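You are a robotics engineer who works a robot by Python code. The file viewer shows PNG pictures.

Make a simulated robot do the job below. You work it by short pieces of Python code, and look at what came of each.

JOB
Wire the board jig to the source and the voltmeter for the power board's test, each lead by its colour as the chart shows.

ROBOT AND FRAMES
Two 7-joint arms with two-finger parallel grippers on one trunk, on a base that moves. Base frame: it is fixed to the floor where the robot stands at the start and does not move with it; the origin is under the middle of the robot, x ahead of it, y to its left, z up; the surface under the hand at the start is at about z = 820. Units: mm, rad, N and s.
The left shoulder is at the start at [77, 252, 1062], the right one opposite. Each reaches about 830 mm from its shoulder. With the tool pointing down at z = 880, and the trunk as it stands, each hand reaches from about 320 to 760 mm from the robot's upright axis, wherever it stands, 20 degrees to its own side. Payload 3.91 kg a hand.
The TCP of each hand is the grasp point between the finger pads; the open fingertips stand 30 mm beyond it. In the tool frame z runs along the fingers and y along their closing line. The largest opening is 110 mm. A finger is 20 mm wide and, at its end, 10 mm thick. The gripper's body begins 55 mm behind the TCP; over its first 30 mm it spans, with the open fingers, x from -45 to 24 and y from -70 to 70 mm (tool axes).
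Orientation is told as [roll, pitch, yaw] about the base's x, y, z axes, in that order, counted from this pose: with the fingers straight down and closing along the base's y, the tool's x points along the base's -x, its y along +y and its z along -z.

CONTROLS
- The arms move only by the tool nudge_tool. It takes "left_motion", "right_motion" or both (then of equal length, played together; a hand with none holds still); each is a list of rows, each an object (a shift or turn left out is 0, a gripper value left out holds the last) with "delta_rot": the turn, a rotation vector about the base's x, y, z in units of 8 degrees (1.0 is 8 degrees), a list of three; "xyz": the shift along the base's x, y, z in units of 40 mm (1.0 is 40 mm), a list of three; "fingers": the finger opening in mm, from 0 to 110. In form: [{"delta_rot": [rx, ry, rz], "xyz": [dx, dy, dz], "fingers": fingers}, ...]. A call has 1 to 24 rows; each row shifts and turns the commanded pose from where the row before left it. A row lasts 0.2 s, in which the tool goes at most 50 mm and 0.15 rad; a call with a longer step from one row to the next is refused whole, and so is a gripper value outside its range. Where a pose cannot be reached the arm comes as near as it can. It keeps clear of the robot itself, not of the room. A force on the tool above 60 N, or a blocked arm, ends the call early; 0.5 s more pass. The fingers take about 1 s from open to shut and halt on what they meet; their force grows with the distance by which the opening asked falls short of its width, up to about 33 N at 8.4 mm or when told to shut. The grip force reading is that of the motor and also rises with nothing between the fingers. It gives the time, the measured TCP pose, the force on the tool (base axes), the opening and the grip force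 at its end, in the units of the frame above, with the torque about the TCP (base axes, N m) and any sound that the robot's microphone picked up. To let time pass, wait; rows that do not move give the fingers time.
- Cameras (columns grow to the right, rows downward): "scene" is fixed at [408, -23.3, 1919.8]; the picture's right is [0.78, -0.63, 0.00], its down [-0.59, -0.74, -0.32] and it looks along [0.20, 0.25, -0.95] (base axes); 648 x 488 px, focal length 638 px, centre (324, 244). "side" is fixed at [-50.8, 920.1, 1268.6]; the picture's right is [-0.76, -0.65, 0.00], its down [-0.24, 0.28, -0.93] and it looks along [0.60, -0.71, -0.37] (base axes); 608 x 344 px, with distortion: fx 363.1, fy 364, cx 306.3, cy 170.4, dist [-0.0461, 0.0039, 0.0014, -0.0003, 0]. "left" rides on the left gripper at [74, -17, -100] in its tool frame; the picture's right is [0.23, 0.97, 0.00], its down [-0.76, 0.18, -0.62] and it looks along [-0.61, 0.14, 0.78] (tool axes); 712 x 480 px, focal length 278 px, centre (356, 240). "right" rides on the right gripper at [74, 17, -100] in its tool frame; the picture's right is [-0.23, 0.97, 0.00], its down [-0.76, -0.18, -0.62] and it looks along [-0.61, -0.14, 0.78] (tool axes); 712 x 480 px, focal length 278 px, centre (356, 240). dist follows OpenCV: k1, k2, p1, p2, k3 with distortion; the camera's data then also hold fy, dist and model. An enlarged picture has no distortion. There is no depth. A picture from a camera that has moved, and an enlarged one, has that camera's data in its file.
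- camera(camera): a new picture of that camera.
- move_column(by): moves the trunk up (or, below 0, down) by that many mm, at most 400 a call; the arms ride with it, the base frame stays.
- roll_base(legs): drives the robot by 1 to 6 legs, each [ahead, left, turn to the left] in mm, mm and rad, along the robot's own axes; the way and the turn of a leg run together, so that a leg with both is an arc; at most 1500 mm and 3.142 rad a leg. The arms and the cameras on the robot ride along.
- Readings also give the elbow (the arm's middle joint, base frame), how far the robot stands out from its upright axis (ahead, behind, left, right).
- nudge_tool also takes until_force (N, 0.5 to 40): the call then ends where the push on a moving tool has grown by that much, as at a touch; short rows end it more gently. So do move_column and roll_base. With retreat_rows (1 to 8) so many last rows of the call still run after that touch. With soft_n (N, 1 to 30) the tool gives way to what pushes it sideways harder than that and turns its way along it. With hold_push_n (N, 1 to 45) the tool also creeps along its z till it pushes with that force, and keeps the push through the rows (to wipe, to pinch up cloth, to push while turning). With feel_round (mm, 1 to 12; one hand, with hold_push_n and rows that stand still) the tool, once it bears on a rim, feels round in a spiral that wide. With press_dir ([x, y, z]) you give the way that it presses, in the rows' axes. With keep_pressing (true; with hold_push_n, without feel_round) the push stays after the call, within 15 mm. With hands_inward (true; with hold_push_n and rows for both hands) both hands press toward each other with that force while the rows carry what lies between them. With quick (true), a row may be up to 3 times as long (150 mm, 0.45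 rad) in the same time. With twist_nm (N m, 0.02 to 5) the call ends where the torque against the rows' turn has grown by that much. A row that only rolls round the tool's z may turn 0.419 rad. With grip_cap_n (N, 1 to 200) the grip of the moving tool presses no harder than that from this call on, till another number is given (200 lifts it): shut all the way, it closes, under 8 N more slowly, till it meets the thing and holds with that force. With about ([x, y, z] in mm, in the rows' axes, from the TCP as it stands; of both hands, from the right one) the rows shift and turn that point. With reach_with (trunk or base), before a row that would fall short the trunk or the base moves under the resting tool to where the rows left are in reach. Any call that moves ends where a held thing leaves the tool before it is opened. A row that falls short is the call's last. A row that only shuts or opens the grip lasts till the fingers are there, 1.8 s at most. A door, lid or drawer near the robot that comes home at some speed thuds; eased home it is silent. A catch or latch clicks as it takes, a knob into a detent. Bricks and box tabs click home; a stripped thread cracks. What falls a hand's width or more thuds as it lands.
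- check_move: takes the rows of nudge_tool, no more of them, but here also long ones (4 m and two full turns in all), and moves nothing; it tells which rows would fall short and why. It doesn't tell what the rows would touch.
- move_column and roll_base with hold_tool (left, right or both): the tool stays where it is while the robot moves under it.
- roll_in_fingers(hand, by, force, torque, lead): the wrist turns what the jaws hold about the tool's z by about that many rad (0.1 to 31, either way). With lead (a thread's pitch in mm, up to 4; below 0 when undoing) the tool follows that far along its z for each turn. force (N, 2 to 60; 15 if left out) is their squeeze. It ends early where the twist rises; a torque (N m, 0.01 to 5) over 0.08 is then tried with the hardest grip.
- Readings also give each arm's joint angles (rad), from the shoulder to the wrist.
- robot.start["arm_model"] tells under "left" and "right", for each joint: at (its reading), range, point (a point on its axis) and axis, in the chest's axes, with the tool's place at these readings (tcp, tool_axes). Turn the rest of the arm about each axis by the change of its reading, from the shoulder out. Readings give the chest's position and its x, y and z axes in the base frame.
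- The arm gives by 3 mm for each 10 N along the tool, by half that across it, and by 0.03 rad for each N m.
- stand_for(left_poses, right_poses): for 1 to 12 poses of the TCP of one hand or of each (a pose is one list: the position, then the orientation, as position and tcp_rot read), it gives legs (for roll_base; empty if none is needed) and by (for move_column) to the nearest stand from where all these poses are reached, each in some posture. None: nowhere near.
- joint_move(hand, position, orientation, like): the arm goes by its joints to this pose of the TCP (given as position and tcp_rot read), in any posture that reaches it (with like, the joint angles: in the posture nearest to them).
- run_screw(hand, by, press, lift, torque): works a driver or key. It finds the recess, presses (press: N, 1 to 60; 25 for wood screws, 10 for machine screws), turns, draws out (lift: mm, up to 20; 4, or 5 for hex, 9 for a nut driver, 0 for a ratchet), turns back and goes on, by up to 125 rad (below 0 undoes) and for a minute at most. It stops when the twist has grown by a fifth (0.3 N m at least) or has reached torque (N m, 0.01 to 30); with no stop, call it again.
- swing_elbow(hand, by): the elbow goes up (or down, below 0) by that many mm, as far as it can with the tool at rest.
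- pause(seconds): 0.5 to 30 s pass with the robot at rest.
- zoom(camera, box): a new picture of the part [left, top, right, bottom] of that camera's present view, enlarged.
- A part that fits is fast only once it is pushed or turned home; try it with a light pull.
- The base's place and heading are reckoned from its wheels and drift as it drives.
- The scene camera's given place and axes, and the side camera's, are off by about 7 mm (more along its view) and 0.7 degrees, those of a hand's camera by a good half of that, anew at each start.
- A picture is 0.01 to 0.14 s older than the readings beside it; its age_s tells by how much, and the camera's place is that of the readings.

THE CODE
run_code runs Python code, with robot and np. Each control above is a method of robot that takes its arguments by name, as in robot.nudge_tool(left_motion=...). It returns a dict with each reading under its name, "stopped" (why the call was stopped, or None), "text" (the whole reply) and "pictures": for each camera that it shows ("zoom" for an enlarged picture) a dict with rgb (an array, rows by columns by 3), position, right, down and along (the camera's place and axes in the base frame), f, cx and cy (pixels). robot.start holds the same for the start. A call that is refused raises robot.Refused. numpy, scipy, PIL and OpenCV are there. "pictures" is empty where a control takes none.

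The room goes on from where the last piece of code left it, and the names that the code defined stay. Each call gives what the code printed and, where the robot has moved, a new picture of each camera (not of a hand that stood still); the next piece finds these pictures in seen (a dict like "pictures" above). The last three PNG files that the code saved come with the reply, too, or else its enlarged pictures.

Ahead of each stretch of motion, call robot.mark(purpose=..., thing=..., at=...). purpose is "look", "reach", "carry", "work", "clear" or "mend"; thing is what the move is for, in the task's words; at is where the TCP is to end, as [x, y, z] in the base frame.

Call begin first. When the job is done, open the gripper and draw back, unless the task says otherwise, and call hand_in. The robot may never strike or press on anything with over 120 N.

Request:
begin()

```text
The code runs in /workdir/runs/start0.
t: 0.0
left_position: [470.3, 287.8, 1184.0]
left_tcp_rot: [0.001, 0.0, -0.002]
left_force: [0.5, -0.2, -1.1]
left_ft_torque: [-0.01, -0.01, 0.02]
left_finger_gap: 110.0
left_finger_force: 0.1
left_joint angles: [0.066, 2.44, 0.941, 1.525, 2.314, -1.778, 0.644]
left_elbow: [219.0, 449.8, 1291.5]
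right_position: [424.1, -72.1, 1119.7]
right_tcp_rot: [-0.001, -0.001, -0.002]
right_force: [0.3, 0.1, -0.5]
right_ft_torque: [0.03, -0.01, 0.03]
right_finger_gap: 109.8
right_finger_force: 0.1
right_joint angles: [2.436, 0.36, -1.168, 1.716, -1.18, 2.011, -1.635]
right_elbow: [380.8, -345.9, 1168.5]
trunk travel left (down, up): [-325.0, 189.0]
robot x, y, heading: [-3.2, -2.6, -0.003]
stands out: [523.0, 311.0, 529.0, 414.0]
chest position: [59.4, -0.1, 1072.7]
chest axes: [[0.8457, 0.0, -0.5337], [0.0, 1.0, 0.0], [0.5337, 0.0, 0.8457]]
at 0 s; pictures: scene, right, left, side
```

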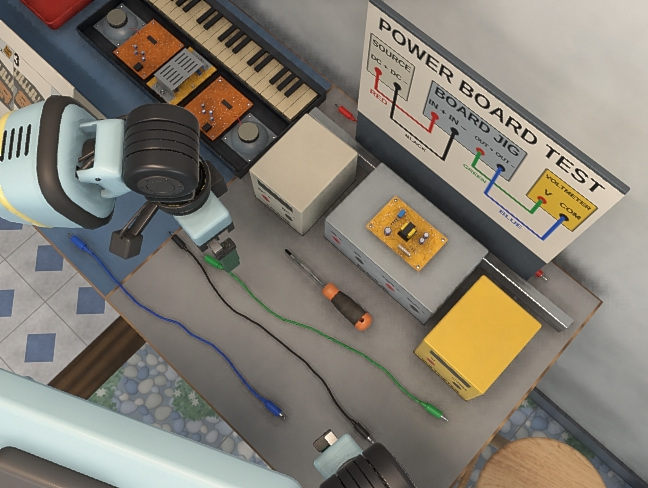

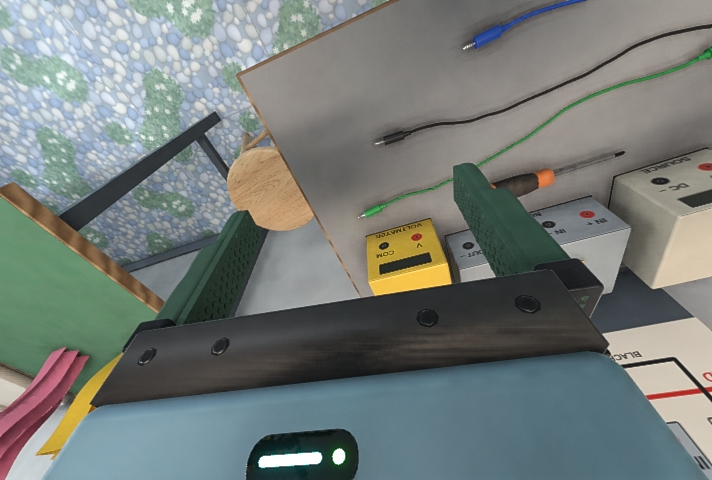

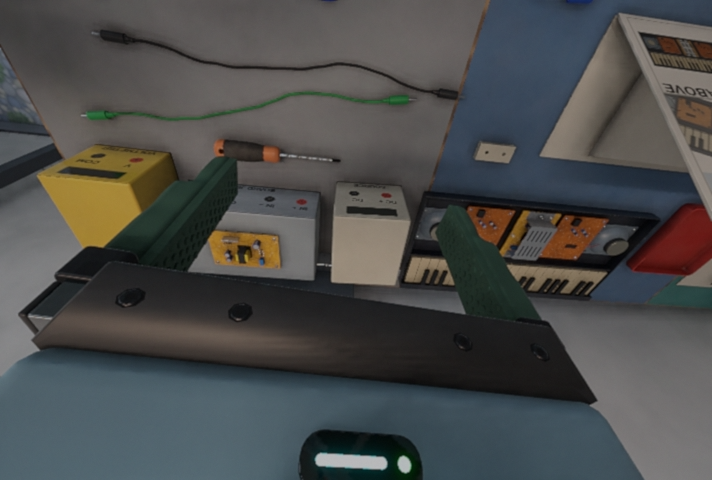

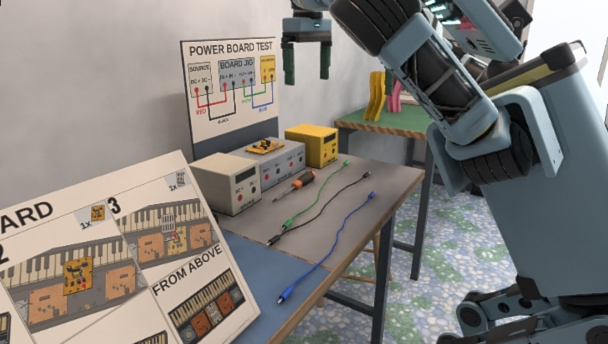

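```python
from PIL import Image
import os
print(robot.start.keys())
print({k:(v if k!='rgb' else v.shape) for k,v in robot.start['pictures']['scene'].items()})
def save(p,name):
    Image.fromarray(np.asarray(p['rgb']).astype(np.uint8)).save(name)
z1=robot.zoom(camera='scene',box=[350,0,640,270]); 
z2=robot.zoom(camera='scene',box=[240,80,420,260]); 
z3=robot.zoom(camera='scene',box=[400,220,620,420]); 
print({k:(v if k!='rgb' else v.shape) for k,v in z1['pictures']['zoom'].items()})
```

```text
dict_keys(['stopped', 'text', 't', 'left_position', 'left_tcp_rot', 'left_force', 'left_ft_torque', 'left_finger_gap', 'left_finger_force', 'left_joint angles', 'left_elbow', 'right_position', 'right_tcp_rot', 'right_force', 'right_ft_torque', 'right_finger_gap', 'right_finger_force', 'right_joint angles', 'right_elbow', 'trunk travel left (down, up)', 'robot x, y, heading', 'stands out', 'chest position', 'chest axes', 'pictures', 'arm_model'])
{'position': array([ 408. ,  -23.3, 1919.8]), 'right': array([ 0.7799, -0.6258,  0.    ]), 'down': array([-0.5932, -0.7392, -0.3189]), 'along': array([ 0.1996,  0.2487, -0.9478]), 'f': 637.9, 'cx': 324.0, 'cy': 244.0, 'age_s': 0.05, 'rgb': (488, 648, 3)}
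{'position': array([ 408. ,  -23.3, 1919.8]), 'right': array([ 0.7799, -0.6258,  0.    ]), 'down': array([-0.5932, -0.7392, -0.3189]), 'along': array([ 0.1996,  0.2487, -0.9478]), 'f': 1153.0, 'cx': 62.4, 'cy': 441.0, 'age_s': 0.05, 'rgb': (488, 648, 3)}
at 0 s; pictures: 002_zoom.png, 003_zoom.png, 004_zoom.png
```

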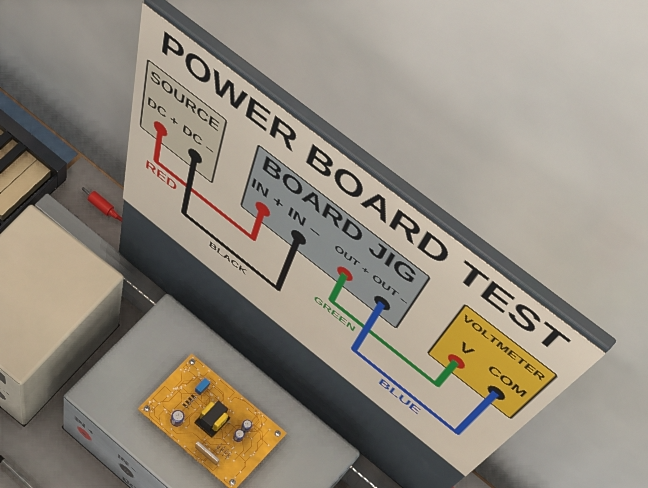

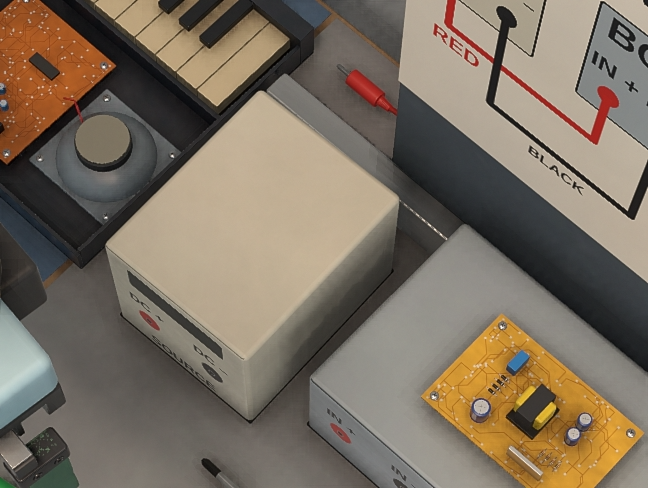

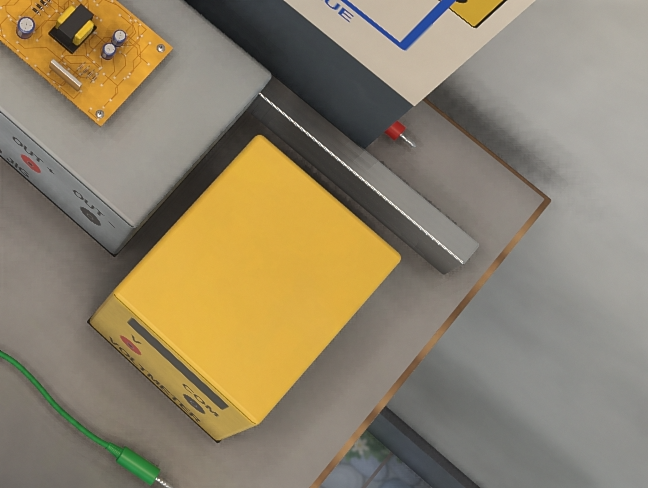

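```python
Z={}
def zoom(cam,box,name=None):
    r=robot.zoom(camera=cam,box=box)
    p=r['pictures']['zoom']
    if name: Z[name]=p
    return p
zoom('side',[170,110,350,230],'s1')
zoom('side',[160,30,300,170],'s2')
zoom('side',[250,140,430,310],'s3')
print({k:(v if k!='rgb' else v.shape) for k,v in robot.start['pictures']['side'].items()})
print({k:(v if k!='rgb' else v.shape) for k,v in robot.start['pictures']['left'].items()})
print({k:(v if k!='rgb' else v.shape) for k,v in robot.start['pictures']['right'].items()})
print(robot.start['arm_model'])
```

```text
{'position': array([ -50.8,  920.1, 1268.6]), 'right': array([-0.7631, -0.6463,  0.    ]), 'down': array([-0.2374,  0.2803, -0.9301]), 'along': array([ 0.6011, -0.7098, -0.3673]), 'f': 363.1, 'cx': 306.3, 'cy': 170.4, 'fy': 364.0, 'dist': array([-0.0461,  0.0039,  0.0014, -0.0003,  0.    ]), 'model': 'radial', 'age_s': 0.028, 'rgb': (344, 608, 3)}
{'position': array([ 396.8,  271.2, 1286.3]), 'right': array([-0.2275,  0.9737,  0.0021]), 'down': array([0.7618, 0.1766, 0.6233]), 'along': array([ 0.6066,  0.1434, -0.782 ]), 'f': 277.5, 'cx': 356.0, 'cy': 240.0, 'age_s': 0.021, 'rgb': (480, 712, 3)}
{'position': array([ 351.2,  -54.8, 1218.2]), 'right': array([0.2286, 0.9735, 0.0018]), 'down': array([ 0.7617, -0.18  ,  0.6224]), 'along': array([ 0.6063, -0.1409, -0.7826]), 'f': 277.5, 'cx': 356.0, 'cy': 240.0, 'age_s': 0.051, 'rgb': (480, 712, 3)}
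{'left': {'at': [0.06545, 2.43927, 0.94091, 1.52629, 2.31431, -1.77919, 0.64455], 'range': [[-1.15192, 2.96706], [-0.40143, 2.56563], [-2.56563, 2.56563], [0.03491, 2.51327], [-2.86234, 2.86234], [-2.00713, 2.00713], [-3.00197, 3.00197]], 'point': [[20.0, 182.0, 0.0], [20.0, 252.0, 0.0], [15.0, 316.5, 76.1], [20.0, 448.5, 270.3], [71.9, 410.9, 350.6], [187.0, 288.2, 474.5], [216.4, 288.2, 428.0]], 'axis': [[0.0, -1.0, 0.0], [0.9979, 0.0, 0.0654], [0.0499, -0.6459, -0.7617], [0.8312, 0.4497, -0.3268], [-0.5509, 0.5875, -0.5928], [-0.5078, -0.7996, -0.3206], [-0.534, 0.0001, 0.8455]], 'slides': [False, False, False, False, False, False, False], 'tcp': [288.4, 288.1, 313.8], 'tool_axes': [[-0.8455, -0.0005, -0.534], [-0.0003, 1.0, -0.0004], [0.534, -0.0001, -0.8455]]}, 'right': {'at': [2.43631, 0.35919, -1.1671, 1.71618, -1.18054, 2.00992, -1.6359], 'range': [[-1.15192, 2.96706], [-0.40143, 2.56563], [-2.56563, 2.56563], [0.03491, 2.51327], [-2.86234, 2.86234], [-2.00713, 2.00713], [-3.00197, 3.00197]], 'point': [[20.0, -182.0, 0.0], [20.0, -252.0, 0.0], [80.6, -287.1, 71.2], [219.3, -343.1, 252.3], [219.6, -261.1, 314.1], [182.7, -72.5, 396.1], [212.0, -72.5, 349.6]], 'axis': [[0.0, -1.0, 0.0], [0.7615, 0.0, -0.6482], [0.6069, -0.3515, 0.7129], [-0.7898, -0.3677, 0.491], [-0.1765, 0.9028, 0.3921], [-0.8437, 0.0664, -0.5326], [0.5338, 0.0008, -0.8456]], 'slides': [False, False, False, False, False, False, False], 'tcp': [284.1, -72.3, 235.4], 'tool_axes': [[-0.8456, 0.0014, -0.5338], [0.0008, 1.0, 0.0014], [0.5338, 0.0008, -0.8456]]}}
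at 0 s; pictures: 005_zoom.png, 006_zoom.png, 007_zoom.png
```

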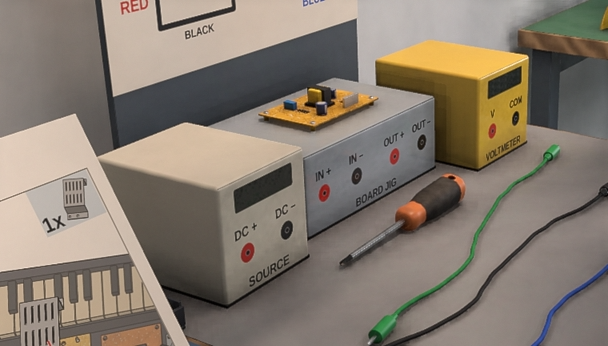

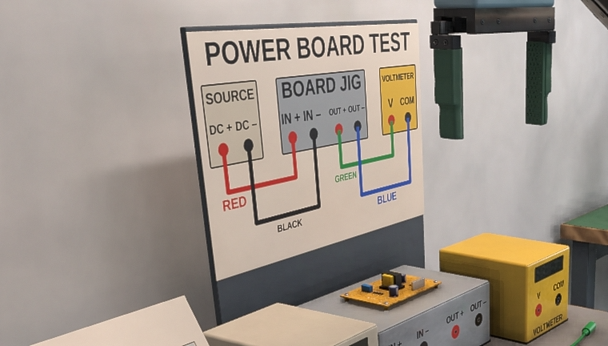

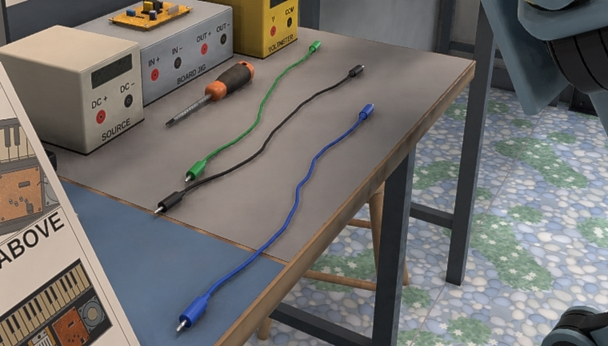

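```python
import cv2
def ray(p,u,v):
    f=p['f']; fy=p.get('fy',f)
    if 'dist' in p and p['dist'] is not None:
        K=np.array([[f,0,p['cx']],[0,fy,p['cy']],[0,0,1.]])
        xy=cv2.undistortPoints(np.array([[[u,v]]],float),K,np.array(p['dist'],float))[0,0]
        x,y=xy
    else:
        x=(u-p['cx'])/f; y=(v-p['cy'])/fy
    d=np.array(p['along'])+x*np.array(p['right'])+y*np.array(p['down'])
    return np.array(p['position'],float),d/np.linalg.norm(d)
def onz(p,u,v,z):
    o,d=ray(p,u,v); return o+d*(z-o[2])/d[2]
def tri(obs):
    A=np.zeros((3,3));b=np.zeros(3);rs=[]
    for p,u,v in obs:
        o,d=ray(p,u,v); M=np.eye(3)-np.outer(d,d); A+=M;b+=M@o; rs.append((o,M))
    X=np.linalg.solve(A,b)
    return X,[round(float(np.linalg.norm(M@(X-o))),1) for o,M in rs]
def proj(p,X):
    d=np.array(X,float)-p['position']
    x=d@p['right']/(d@p['along']); y=d@p['down']/(d@p['along'])
    if 'dist' in p and p['dist'] is not None:
        k1,k2,p1,p2,k3=p['dist']; r2=x*x+y*y; c=1+k1*r2+k2*r2*r2+k3*r2**3
        x,y=x*c+2*p1*x*y+p2*(r2+2*x*x), y*c+p1*(r2+2*y*y)+2*p2*x*y
    return np.array([p['cx']+p['f']*x,p['cy']+p.get('fy',p['f'])*y])
np.set_printoptions(precision=1,suppress=True)
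S0=robot.start['pictures']
zoom('right',[350,180,530,310],'r1')
zoom('right',[520,130,712,290],'r2')
zoom('left',[200,140,440,300],'l1')
```

```text
at 0 s; pictures: 008_zoom.png, 009_zoom.png, 010_zoom.png
```

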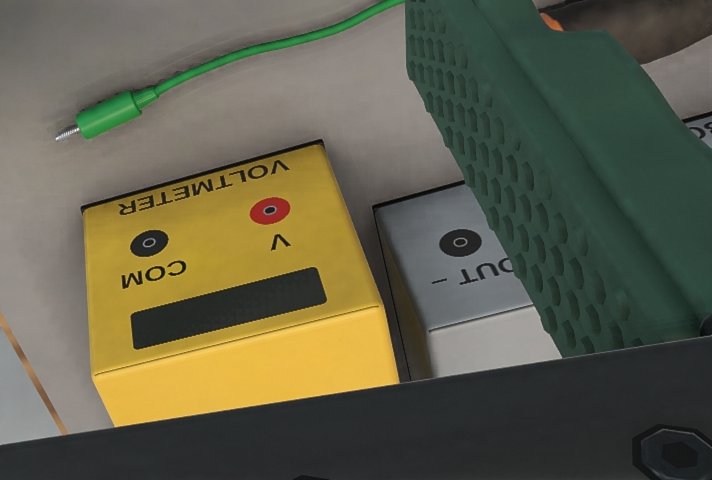

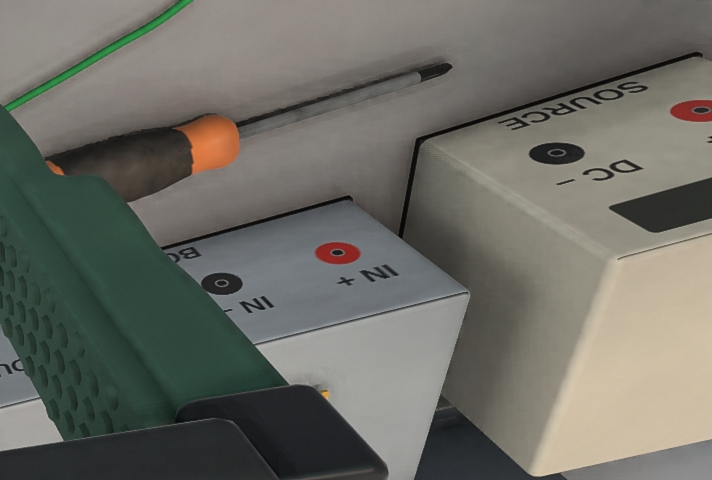

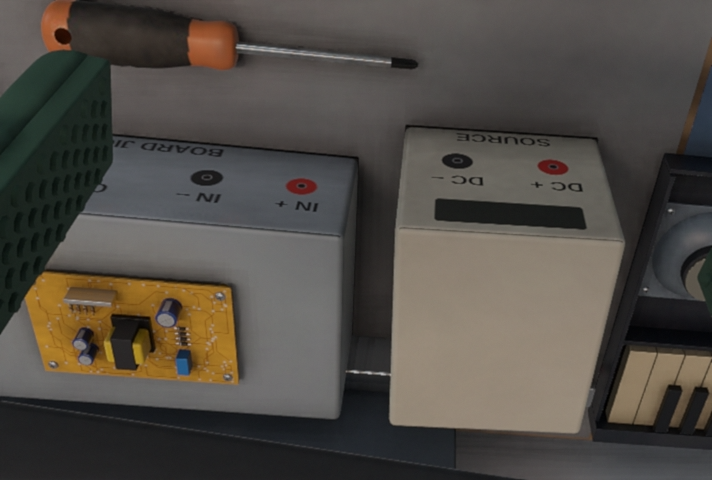

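```python
zoom('scene',[255,150,400,290],'c1')
zoom('scene',[370,270,510,410],'c2')
zoom('scene',[60,210,240,310],'c3')
```

```text
at 0 s; pictures: 011_zoom.png, 012_zoom.png, 013_zoom.png
```

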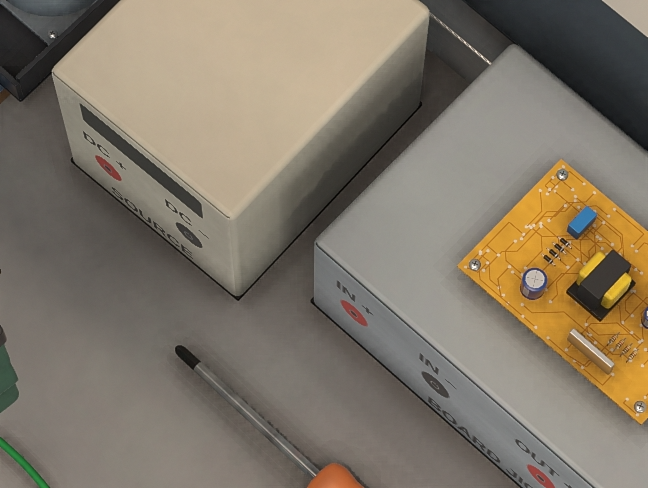

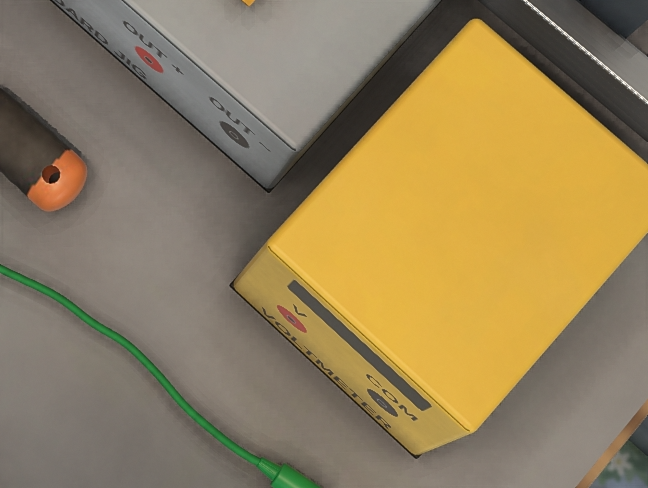

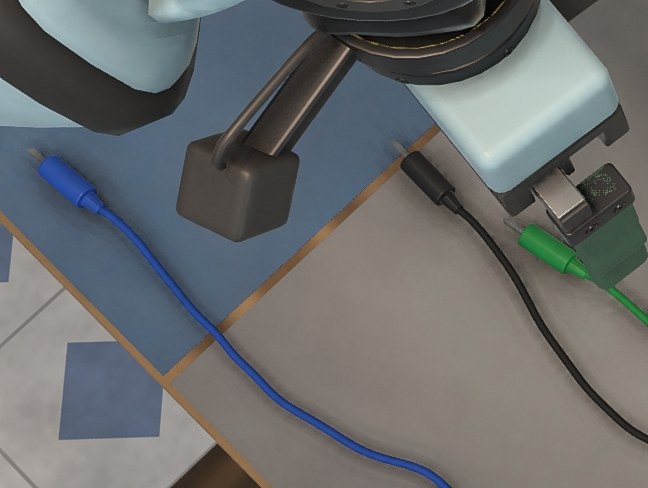

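```python
zoom('scene',[255,370,455,470],'c4')
zoom('scene',[300,70,400,170],'c5')
zoom('scene',[490,230,610,340],'c6')
```

```text
at 0 s; pictures: 014_zoom.png, 015_zoom.png, 016_zoom.png
```

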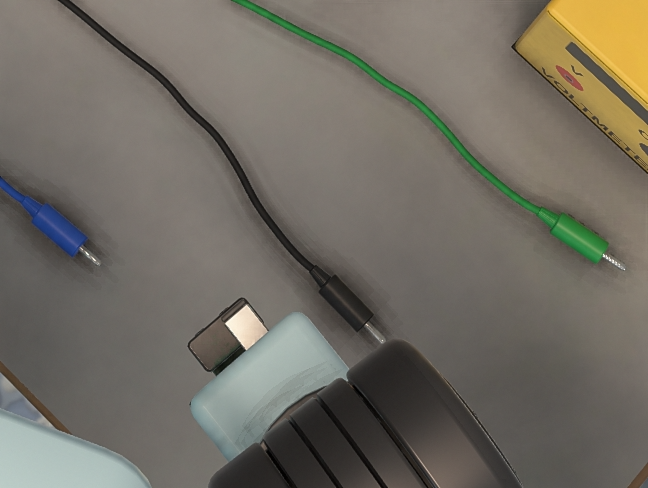

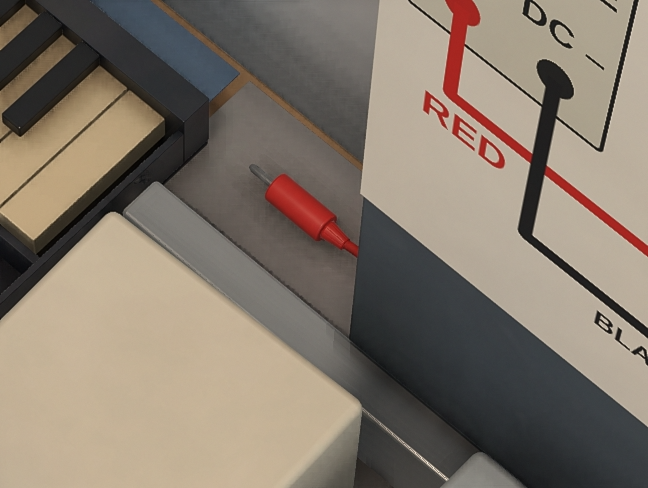

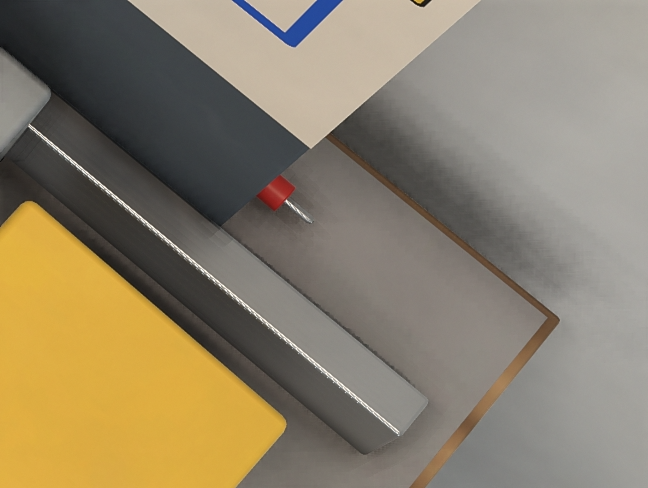

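```python
obs={
'DC+':[('s1',248,252),('c1',108,168),('l1',553,167),('r2',699,111)],
'DC-':[('s1',287,230),('c1',189,235),('l1',457,161),('r2',556,153)],
'IN+':[('s1',324,193),('c1',353,313),('l1',301,186),('r2',337,253)],
'IN-':[('s1',357,176),('c1',434,384),('l1',206,178),('r2',222,284)],
'OUT+':[('s1',395,156),('c2',148,59)],
'OUT-':[('s1',422,142),('c2',234,135),('r1',460,242)],
'V':[('s1',492,131),('c2',291,318),('r1',269,210)],
'COM':[('s1',516,119),('c2',382,402),('r1',149,243)],
'srcBR':[('s1',309,258),('c1',239,299),('l1',407,126),('r2',416,139)],
'srcBL':[('s1',227,307),('c1',70,161),('l1',598,139),('r2',699,53)],
'srcTR':[('s1',302,149),('c1',232,218),('l1',397,229),('r2',617,259)],
'srcTL':[('s1',219,187),('c1',52,74),('l1',623,241)],
'jigTL':[('c1',315,243),('l1',343,236),('r2',469,293)],
'jigBL':[('c1',312,302),('l1',358,157),('r2',351,197)],
'jigTR':[('s1',433,96),('c2',297,151),('r1',428,331)],
'jigBR':[('s1',435,167),('c2',269,192),('r1',373,206)],
'vBL':[('s1',478,171),('c2',230,286),('r1',322,140)],
'vBR':[('s1',527,142),('c2',417,458),('r1',81,209)],
'vTL':[('s1',477,79),('c2',268,246),('r1',383,305)],
'vTR':[('s1',527,55),('c2',471,433),('r1',93,375)],
'sdtip':[('s1',340,265),('c1',177,348),('l1',417,65),('r2',452,66)],
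'greenRtip':[('c4',626,269),('r1',55,140)],
}
P={}
for k,o in obs.items():
    X,r=tri([(Z[n],u,v) for n,u,v in o]); P[k]=X
    print(k,X,r)
```

```text
DC+ [615.1 384.3 859.9] [8.2, 12.1, 7.0, 4.6]
DC- [624.2 329.  860. ] [8.5, 11.3, 7.3, 4.2]
IN+ [661.8 243.3 860.7] [9.5, 10.6, 7.8, 4.5]
IN- [668.5 188.6 861.8] [9.5, 9.9, 7.8, 4.4]
OUT+ [674.5 127.4 864.2] [6.4, 6.4]
OUT- [685.2  67.5 859.8] [8.5, 7.1, 6.0]
V [647.  -15.8 860.2] [8.8, 6.5, 5.9]
COM [653.4 -71.4 860.3] [8.1, 5.7, 5.3]
srcBR [630.2 298.2 818. ] [8.2, 10.8, 7.1, 4.0]
srcBL [609.8 416.2 819.7] [8.1, 12.7, 7.5, 4.4]
srcTR [630.9 299.3 931.3] [8.3, 10.4, 7.5, 3.8]
srcTL [608.3 414.7 935.5] [8.1, 9.9, 8.6]
jigTL [653.6 267.3 912.7] [8.3, 4.1, 6.0]
jigBL [651.1 267.2 829.6] [7.9, 4.1, 5.4]
jigTR [691.   39.9 906.6] [9.5, 7.0, 6.1]
jigBR [689.7  38.3 819.2] [9.0, 6.9, 6.0]
vBL [643.2  15.5 819.9] [8.4, 6.8, 5.2]
vBR [ 657.5 -102.9  820.8] [8.4, 5.6, 5.2]
vTL [645.7  15.2 930.8] [9.5, 7.2, 5.1]
vTR [ 658.6 -101.2  932.6] [10.3, 6.0, 5.9]
sdtip [587.8 296.5 823.5] [8.9, 10.8, 7.1, 3.1]
greenRtip [ 604.  -106.8  834.5] [2.3, 2.3]
at 0 s; pictures: none, as the robot has not moved
```

```python
from scipy.optimize import least_squares
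from scipy.spatial.transform import Rotation as Rot
cams=['scene','side','left','right']
camof=lambda n:{'c':'scene','s':'side','l':'left','r':'right'}[n[0]]
zoom('left',[70,0,290,150],'l2'); zoom('left',[340,30,540,170],'l3'); zoom('right',[350,10,560,160],'r3')
```

```text
at 0 s; pictures: 017_zoom.png, 018_zoom.png, 019_zoom.png
```

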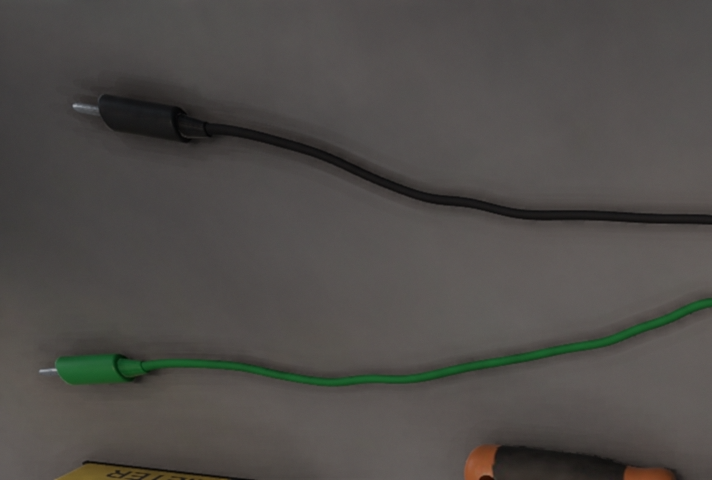

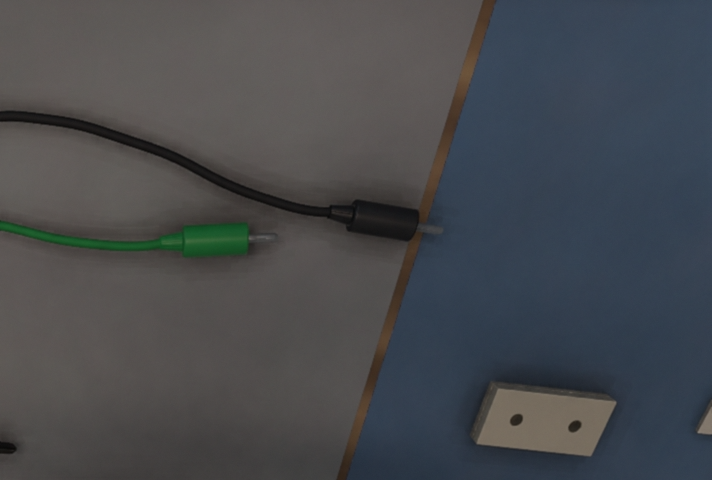

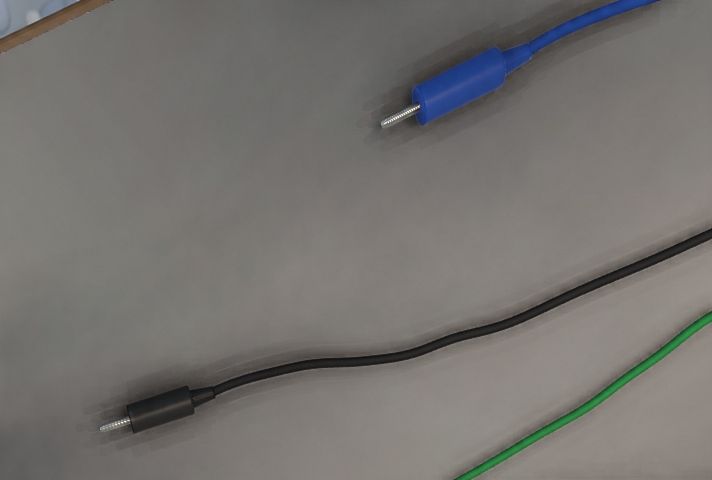

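```python
obs.update({
'greenRtip':[('c4',626,269),('r1',55,140),('l2',39,372)],
'greenRend':[('c4',539,211),('r1',159,91),('l2',146,366)],
'blackRtip':[('c4',385,343),('r3',100,429),('l2',73,105)],
'blackRend':[('c4',313,268),('r3',215,391),('l2',208,129)],
'blueRtip':[('c4',100,265),('r3',381,125)],
'blueRend':[('c4',23,200),('r3',531,49)],
'greenLtip':[('c3',504,220),('l3',277,237),('s3',185,183)],
'greenLend':[('l3',161,243),('s3',206,160)],
'blackLtip':[('c3',393,142),('l3',444,231),('s3',154,214)],
'blackLend':[('c3',461,211),('l3',330,212),('s3',185,190)],
'blueLtip':[('c3',27,149),('s3',177,332)],
'blueLend':[('c3',102,210),('s3',209,294)],
})
obs['jigBL']=[('c1',312,302),('l1',358,157),('r2',351,197)]
def corr(p,c):
    q=dict(p); R=Rot.from_rotvec(c[3:]).as_matrix()
    q['position']=np.array(p['position'])+c[:3]
    for k in('right','down','along'): q[k]=R@np.array(p[k])
    return q
names=list(obs)
def res(x):
    C={c:x[6*i:6*i+6] for i,c in enumerate(cams)}
    r=[]
    for i,k in enumerate(names):
        X=x[24+3*i:27+3*i]
        for n,u,v in obs[k]:
            q=corr(Z[n],C[camof(n)]); r+=list((proj(q,X)-[u,v])/1.5)
        if k[-2:] in('BR','BL'): r.append((X[2]-820)/2.)
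    for c in cams:
        s=1 if c in('scene','side') else .55
        r+=list(C[c][:3]/(5*s))+list(C[c][3:]/(0.008*s))
    return np.array(r)
x0=np.r_[np.zeros(24),np.concatenate([tri([(Z[n],u,v) for n,u,v in obs[k]])[0] for k in names])]
sol=least_squares(res,x0,loss='soft_l1',x_scale=np.r_[np.tile([1,1,1,.001,.001,.001],4),np.ones(3*len(names))])
C={c:sol.x[6*i:6*i+6] for i,c in enumerate(cams)}
for c in cams: print(c,C[c][:3],np.degrees(C[c][3:]))
for i,k in enumerate(names):
    P[k]=sol.x[24+3*i:27+3*i]
    print(k,P[k],[ (proj(corr(Z[n],C[camof(n)]),P[k])-[u,v]).round(0).tolist() for n,u,v in obs[k]])
```

```text
scene [ 2.8 -0.3  0.5] [-0.1 -0.2 -0.9]
side [ 0.6 -1.3 -1.3] [ 0.1 -0.1 -0.6]
left [ 0.1  1.5 -2.9] [0.2 0.  0.4]
right [-1.1 -0.8  3.9] [ 0. -0.  0.]
DC+ [616.6 382.  860.4] [[-0.0, 1.0], [1.0, 1.0], [-0.0, 0.0], [1.0, -0.0]]
DC- [625.5 326.8 860.5] [[-0.0, 0.0], [0.0, 0.0], [0.0, 0.0], [0.0, 0.0]]
IN+ [663.2 240.9 860.5] [[0.0, 0.0], [1.0, 0.0], [0.0, 0.0], [1.0, -0.0]]
IN- [670.1 186.3 861.1] [[-0.0, -0.0], [1.0, 1.0], [1.0, -0.0], [1.0, -0.0]]
OUT+ [678.6 117.1 861.4] [[-1.0, -0.0], [-0.0, 0.0]]
OUT- [685.8  61.8 860.5] [[-0.0, 0.0], [0.0, 0.0], [0.0, 0.0]]
V [647.2 -21.3 860.1] [[-0.0, 0.0], [1.0, 1.0], [1.0, -0.0]]
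COM [653.4 -77.  860.4] [[-1.0, -1.0], [0.0, 0.0], [0.0, -0.0]]
srcBR [631.6 296.  818.4] [[-1.0, -0.0], [-0.0, 0.0], [-0.0, -0.0], [0.0, 0.0]]
srcBL [611.4 413.7 820.6] [[0.0, 0.0], [1.0, -0.0], [0.0, -0.0], [0.0, -0.0]]
srcTR [631.9 297.  932.1] [[-0.0, -1.0], [-1.0, 1.0], [1.0, -0.0], [-0.0, 1.0]]
srcTL [611.6 410.9 933.8] [[0.0, 1.0], [-1.0, -0.0], [-0.0, 1.0]]
jigTL [661.4 269.7 906.1] [[0.0, -1.0], [-1.0, 1.0], [0.0, -2.0]]
jigBL [659.4 270.2 820.7] [[-1.0, -0.0], [-0.0, 1.0], [-1.0, -0.0]]
jigTR [691.2  34.1 906.9] [[1.0, 1.0], [-0.0, -0.0], [-0.0, 1.0]]
jigBR [690.2  32.6 819.5] [[0.0, 0.0], [-0.0, 0.0], [0.0, 1.0]]
vBL [643.6  10.2 820.1] [[-0.0, -0.0], [-0.0, -0.0], [-0.0, -0.0]]
vBR [ 657.4 -108.9  820.4] [[-0.0, -0.0], [0.0, -0.0], [-0.0, -1.0]]
vTL [645.1   9.7 932. ] [[1.0, -0.0], [-1.0, -1.0], [-1.0, 0.0]]
vTR [ 657.7 -107.3  932.3] [[1.0, 1.0], [-0.0, -1.0], [-0.0, 0.0]]
sdtip [588.8 294.5 824.5] [[1.0, -1.0], [-1.0, -1.0], [1.0, -0.0], [-1.0, 0.0]]
greenRtip [ 611.1 -111.3  826. ] [[0.0, 0.0], [0.0, 0.0], [0.0, -0.0]]
greenRend [596.3 -60.8 825.5] [[-1.0, -1.0], [-1.0, 0.0], [0.0, -0.0]]
blackRtip [492.3 -59.9 826.4] [[0.0, 1.0], [0.0, -0.0], [-0.0, 0.0]]
blackRend [488.   -8.4 825.8] [[-0.0, 0.0], [-0.0, 1.0], [0.0, -0.0]]
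blueRtip [405.7  61.8 825.8] [[1.0, -0.0], [0.0, -0.0]]
blueRend [395.  112.7 827.2] [[0.0, -0.0], [0.0, -0.0]]
greenLtip [466.8 386.8 823.8] [[1.0, -0.0], [1.0, -1.0], [0.0, -0.0]]
greenLend [480.5 337.  827.7] [[-0.0, -0.0], [-1.0, -0.0]]
blackLtip [447.5 456.5 824.6] [[-0.0, -1.0], [-1.0, -0.0], [-0.0, 0.0]]
blackLend [452.1 403.7 827.6] [[-1.0, -0.0], [-1.0, -0.0], [-1.0, 0.0]]
blueLtip [303.1 570.4 825.5] [[0.0, -0.0], [0.0, 0.0]]
blueLend [314.4 518.1 826.7] [[-0.0, 0.0], [-1.0, -0.0]]
at 0 s; pictures: none, as the robot has not moved
```

```python
def cz(n): return corr(Z[n],C[camof(n)])
sc=corr(S0['scene'],C['scene']); sd=corr(S0['side'],C['side'])
print('chart TL',tri([(cz('s2'),181,28),(sc,369.5,-1)]))
print('chart TR',tri([(cz('s2'),416,19),(sc,628,192)]))
print('chart lowL',tri([(cz('s2'),217,281),(cz('c5'),361,194)]))
print('chart lowR',tri([(cz('s2'),424,215),(cz('c6'),311,148)]))
for nm,(n,u,v,z) in dict(redLtip=('c5',250,166,826),redLfront=('c5',273,186,826),redLrear=('c5',328,226,826),redLend=('c5',347,243,826),redLcab=('c5',358,251,823),redRtip=('c6',313,223,826),redRfront=('c6',285,199,826),
  chartBL=('c5',349,340,820),chartBR=('c6',218,234,820),tabFR=('c6',559,320,820),tabB=('c6',331,135,820),tabBL=('c5',248,82,820),tabB2=('c5',361,166,820),
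  railR1=('c6',428,400,850),railR2=('c6',400,435,850),railR3=('c6',365,455,820),railL1=('c5',158,181,850),railL2=('c5',124,212,850),kbd=('c5',209,143,820),kbdtop=('c5',209,95,865),
  srcbackR=('c5',362,404,932),srcbackL=('c5',114,211,932),srcbackRb=('c1',423,104,820),jigbackL=('c1',513,43,906),jigbackR=('c6',52,92,906),vbackL=('c6',27,199,932),vbackR=('c6',288,424,932)).items():
    print(nm,onz(cz(n),u,v,z))
for nm,(u,v,z) in dict(sdEnd=(369,327,835),sdNeck=(325,287,835),tabNR=(455,488,820),tabN1=(35,228,820),tabN2=(108,303,820),tabN3=(265,465,820)).items(): print(nm,onz(sc,u,v,z))
cab={'blue':[(85,248),(100,266),(120,287),(140,304),(160,315),(180,323),(200,340),(222,356),(240,377),(255,394),(263,401)],
'black':[(186,248),(200,263),(212,285),(228,305),(247,320),(268,331),(290,350),(310,367),(322,381),(333,402),(352,421)],
'green':[(222,268),(238,278),(252,293),(268,311),(285,320),(305,327),(335,342),(362,355),(383,368),(402,388),(421,403)]}
for k,c in cab.items():
    q=np.array([onz(sc,u,v,823) for u,v in c]); print(k,np.linalg.norm(np.diff(q,axis=0),axis=1).sum(),q[:,:2].round(0).tolist())
for a,b in [((184,240),(248,240)),((215,224),(215,256))]:
    print(np.linalg.norm(onz(cz('l3'),*a,827)-onz(cz('l3'),*b,827)))
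```

```text
chart TL (array([ 820.7,  373.9, 1237.2]), [1.3, 1.3])
chart TR (array([ 871.5,  -24.8, 1239.3]), [0.4, 0.4])
chart lowL (array([817.5, 371.2, 963.6]), [0.3, 0.3])
chart lowR (array([869. , -25.9, 961.8]), [0.6, 0.6])
redLtip [850.2 466.2 826. ]
redLfront [851.5 453.4 826. ]
redLrear [856.7 425.6 826. ]
redLend [857.6 415.  826. ]
redLcab [859.8 410.7 823. ]
redRtip [912.4 -48.3 826. ]
redRfront [910.9 -34.2 826. ]
chartBL [832.5 384.1 820. ]
chartBR [882.3 -27.2 820. ]
tabFR [ 961.7 -139.   820. ]
tabB [947.7 -27.2 820. ]
tabBL [877.1 499.3 820. ]
tabB2 [887.1 440.5 820. ]
railR1 [ 884.4 -125.2  850. ]
railR2 [ 866.1 -127.7  850. ]
railR3 [ 862.5 -127.3  820. ]
railL1 [808.6 473.3 850. ]
railL2 [789.6 471.1 850. ]
kbd [846.7 487.6 820. ]
kbdtop [842.5 483.1 865. ]
srcbackR [776.7 320.5 932. ]
srcbackL [758.1 435.8 932. ]
srcbackRb [778.6 318.9 820. ]
jigbackL [806.6 288.8 906. ]
jigbackR [836.8  52.1 906. ]
vbackL [790.2  26.7 932. ]
vbackR [803.6 -91.7 932. ]
sdEnd [611.   89.9 835. ]
sdNeck [598.  192.8 835. ]
tabNR [ 548.4 -195.4  820. ]
tabN1 [262.6 620.4 820. ]
tabN2 [287.4 417.3 820. ]
tabN3 [334.1  27.9 820. ]
blue 430.4510728455598 [[312.0, 528.0], [314.0, 482.0], [320.0, 427.0], [330.0, 379.0], [346.0, 340.0], [364.0, 306.0], [374.0, 260.0], [386.0, 214.0], [389.0, 166.0], [391.0, 127.0], [394.0, 110.0]]
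black 429.2232618367297 [[453.0, 412.0], [456.0, 373.0], [448.0, 326.0], [448.0, 279.0], [457.0, 236.0], [474.0, 198.0], [482.0, 148.0], [491.0, 103.0], [491.0, 72.0], [483.0, 34.0], [488.0, -10.0]]
green 423.73705673000086 [[480.0, 340.0], [491.0, 307.0], [494.0, 269.0], [495.0, 225.0], [508.0, 194.0], [527.0, 162.0], [551.0, 109.0], [572.0, 62.0], [585.0, 23.0], [588.0, -23.0], [596.0, -62.0]]
28.041610252618923
12.842042081387337
at 0 s; pictures: none, as the robot has not moved
```

```python
def Rtool(rpy): return Rot.from_euler('xyz',rpy).as_matrix()@np.diag([-1.,1,-1])
st=robot.start
RL=Rtool(st['left_tcp_rot']); pL=np.array(st['left_position'])
def toolplane(p,u,v,R,t,x):
    o,d=ray(p,u,v); o=R.T@(o-t); d=R.T@d
    return o+d*(x-o[0])/d[0]
lc=S0['left']
print('cam in tool',RL.T@(lc['position']-pL))
for uv in [(108,262),(548,322),(33,343),(596,401),(20,365),(640,470)]: print(uv,toolplane(lc,*uv,RL,pL,24))
for uv in [(237,158),(215,158),(444,208),(465,208),(170,190),(498,250),(120,248),(532,318)]: print(uv,toolplane(lc,*uv,RL,pL,10))
zoom('side',[260,0,360,100],'s4'); zoom('scene',[500,360,648,488],'c7'); zoom('scene',[90,90,260,280],'c8')
```

```text
cam in tool [  73.5  -16.6 -102.3]
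(108, 262) [ 24.  -57.  -60.7]
(548, 322) [ 24.   47.3 -58.4]
(33, 343) [ 24.  -56.1 -78.7]
(596, 401) [ 24.   46.8 -77.9]
(20, 365) [ 24.  -55.1 -82. ]
(640, 470) [ 24.   46.9 -89.3]
(237, 158) [ 10.  -59.8  25.6]
(215, 158) [ 10.  -68.1  20.9]
(444, 208) [10.  44.8 19.2]
(465, 208) [10.  58.2 24.1]
(170, 190) [ 10.  -71.7 -11.1]
(498, 250) [10. 63. -9.]
(120, 248) [ 10.  -69.  -43.3]
(532, 318) [ 10.   59.7 -45.3]
at 0 s; pictures: 020_zoom.png, 021_zoom.png, 022_zoom.png
```

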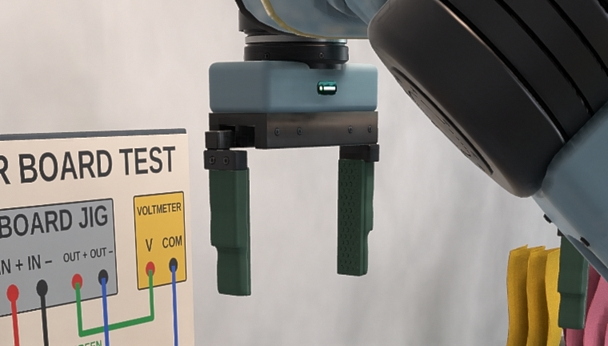

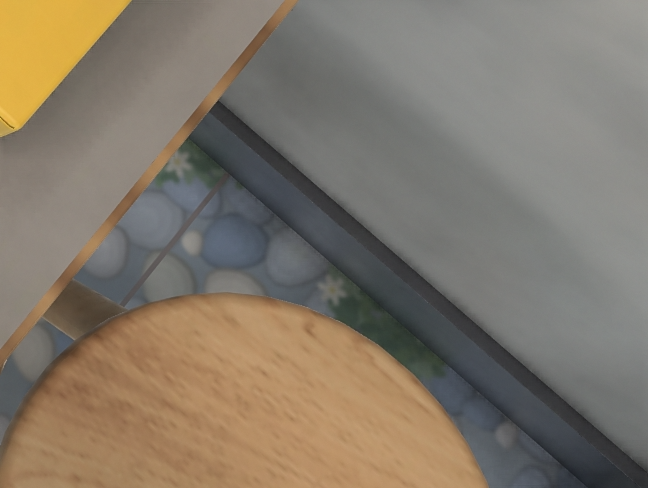

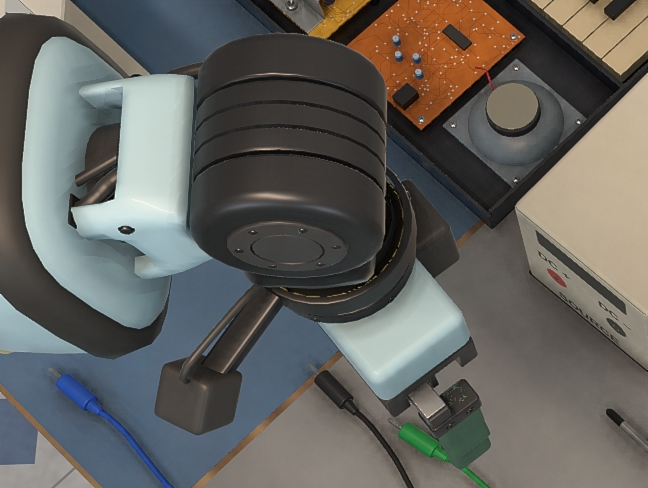

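```python
nb=np.array([np.cos(np.radians(7.1)),np.sin(np.radians(7.1)),0]); lb=np.array([-nb[1],nb[0],0])
for uv in [(191,141),(400,322),(584,486)]:
    X=onz(cz('c7'),*uv,0); print(X,X@nb)
for uv in [(219,101),(647,472)]:
    for z in (80,100,120):
        X=onz(cz('c7'),*uv,z); print(z,X,X@nb)
zoom('left',[100,140,280,290],'l4'); zoom('left',[410,190,590,340],'l5')
```

```text
[ 989.2 -278.9    0. ] 947.1340402969676
[1015.1 -473.5    0. ] 948.7716913718829
[1034.5 -640.     0. ] 947.4695714999676
80 [1002.  -261.1   80. ] 962.0124950659713
100 [ 995.5 -258.5  100. ] 955.9557653755279
120 [ 989.1 -255.9  120. ] 949.8990356850848
80 [1050.  -636.7   80. ] 963.2906038096971
100 [1043.1 -630.   100. ] 957.2199839875747
120 [1036.1 -623.4  120. ] 951.1493641654523
at 0 s; pictures: 023_zoom.png, 024_zoom.png
```

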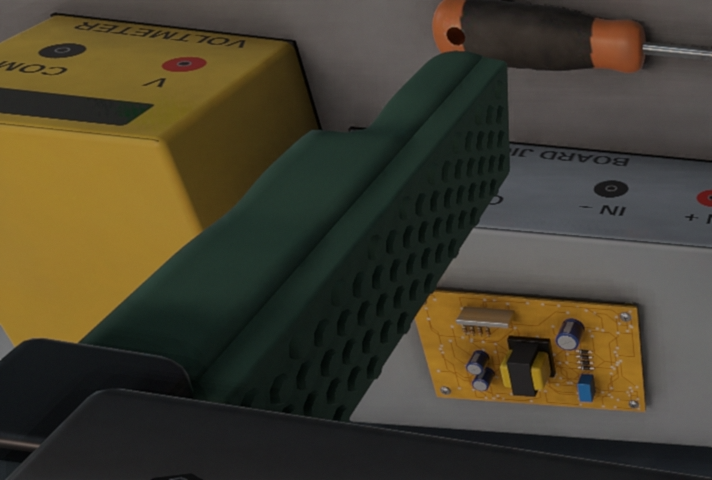

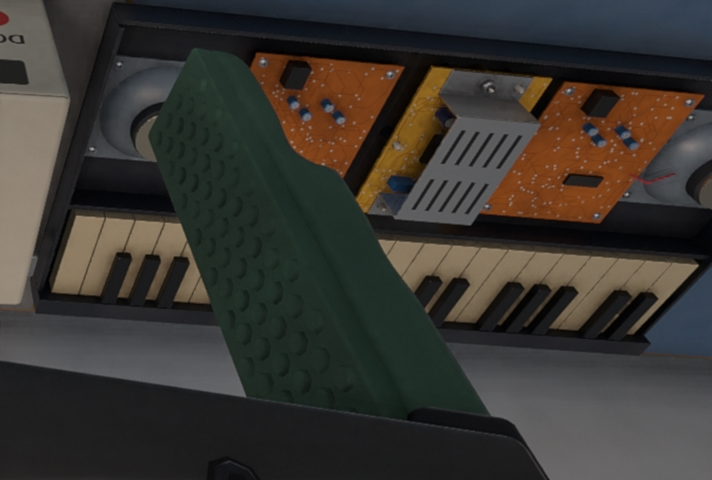

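```python
zoom('right',[120,195,300,345],'r4'); zoom('right',[430,150,610,300],'r5')
```

```text
at 0 s; pictures: 025_zoom.png, 026_zoom.png
```

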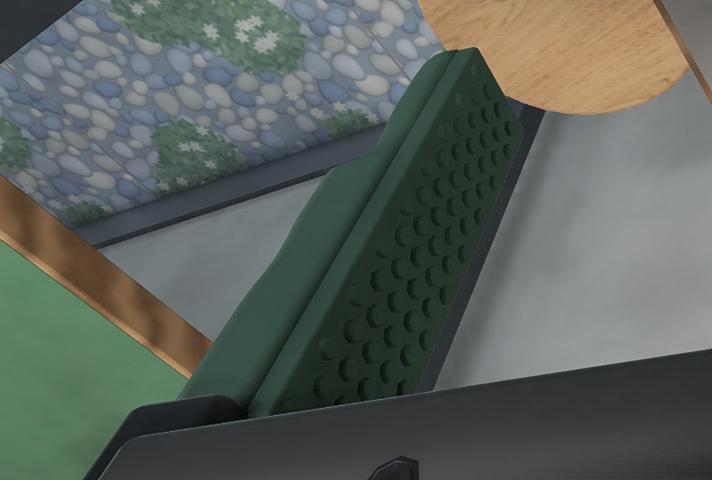

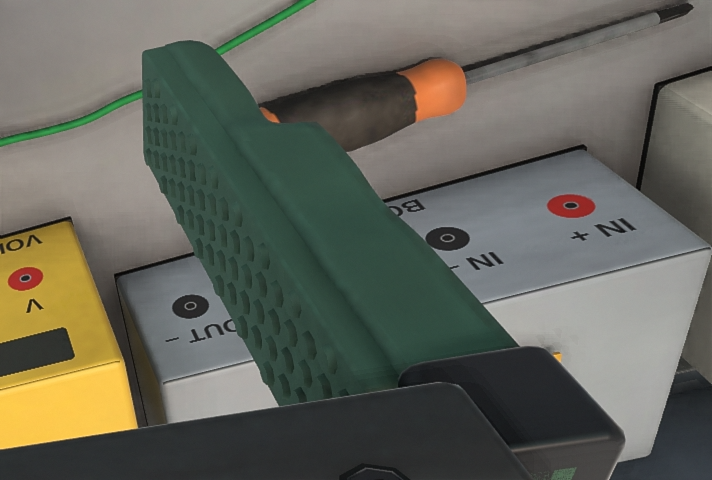

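```python
RR=Rtool(st['right_tcp_rot']); pR=np.array(st['right_position'])
print('cam in tool R',RR.T@(S0['right']['position']-pR))
for n,R,t,pts in [('l4',RL,pL,[((10,-55,30),(507,64)),((-10,-55,30),(508,170))]),('l5',RL,pL,[((10,55,30),(193,48)),((-10,55,30),(149,137))]),
  ('r4',RR,pR,[((10,-55,30),(477,48)),((-10,-55,30),(523,135))]),('r5',RR,pR,[((10,55,30),(143,52)),((-10,55,30),(145,162))])]:
    for X,uv in pts:
        o,d=ray(Z[n],*uv); o=R.T@(o-t); d=R.T@d
        print(n,X,proj(Z[n],R@np.array(X)+t),uv,o+d*(30-o[2])/d[2], RL.T@(Z[n]['position']-t) )
a=zoom('left',[90,250,330,400],'l6');b=zoom('left',[400,290,640,440],'l7');c=zoom('right',[90,300,330,450],'r6');d=zoom('right',[400,250,640,400],'r7')
Image.fromarray(np.vstack([np.hstack([a['rgb'],b['rgb']]),np.hstack([c['rgb'],d['rgb']])]).astype(np.uint8)).point(lambda v:min(255,v*2)).save('m.png')
```

```text
cam in tool R [ 72.8  17.1 -98.6]
l4 (10, -55, 30) [548.6  53.4] (507, 64) [  6.8 -61.3  30. ] [  73.5  -16.6 -102.3]
l4 (-10, -55, 30) [548.8 166.1] (508, 170) [-12.3 -61.7  30. ] [  73.5  -16.6 -102.3]
l5 (10, 55, 30) [216.   35.7] (193, 48) [ 6.8 52.2 30. ] [  73.5  -16.6 -102.3]
l5 (-10, 55, 30) [167.5 127.1] (149, 137) [-12.9  52.6  30. ] [  73.5  -16.6 -102.3]
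r4 (10, -55, 30) [487.5  30.1] (477, 48) [  7.2 -58.3  30. ] [ 72.9  17.3 -98.5]
r4 (-10, -55, 30) [537.8 122.9] (523, 135) [-12.  -58.8  30. ] [ 72.9  17.3 -98.5]
r5 (10, 55, 30) [169.5  30.1] (143, 52) [ 7.3 51.1 30. ] [ 72.9  17.3 -98.5]
r5 (-10, 55, 30) [169.  144.5] (145, 162) [-12.5  51.1  30. ] [ 72.9  17.3 -98.5]
at 0 s; pictures: m.png
```

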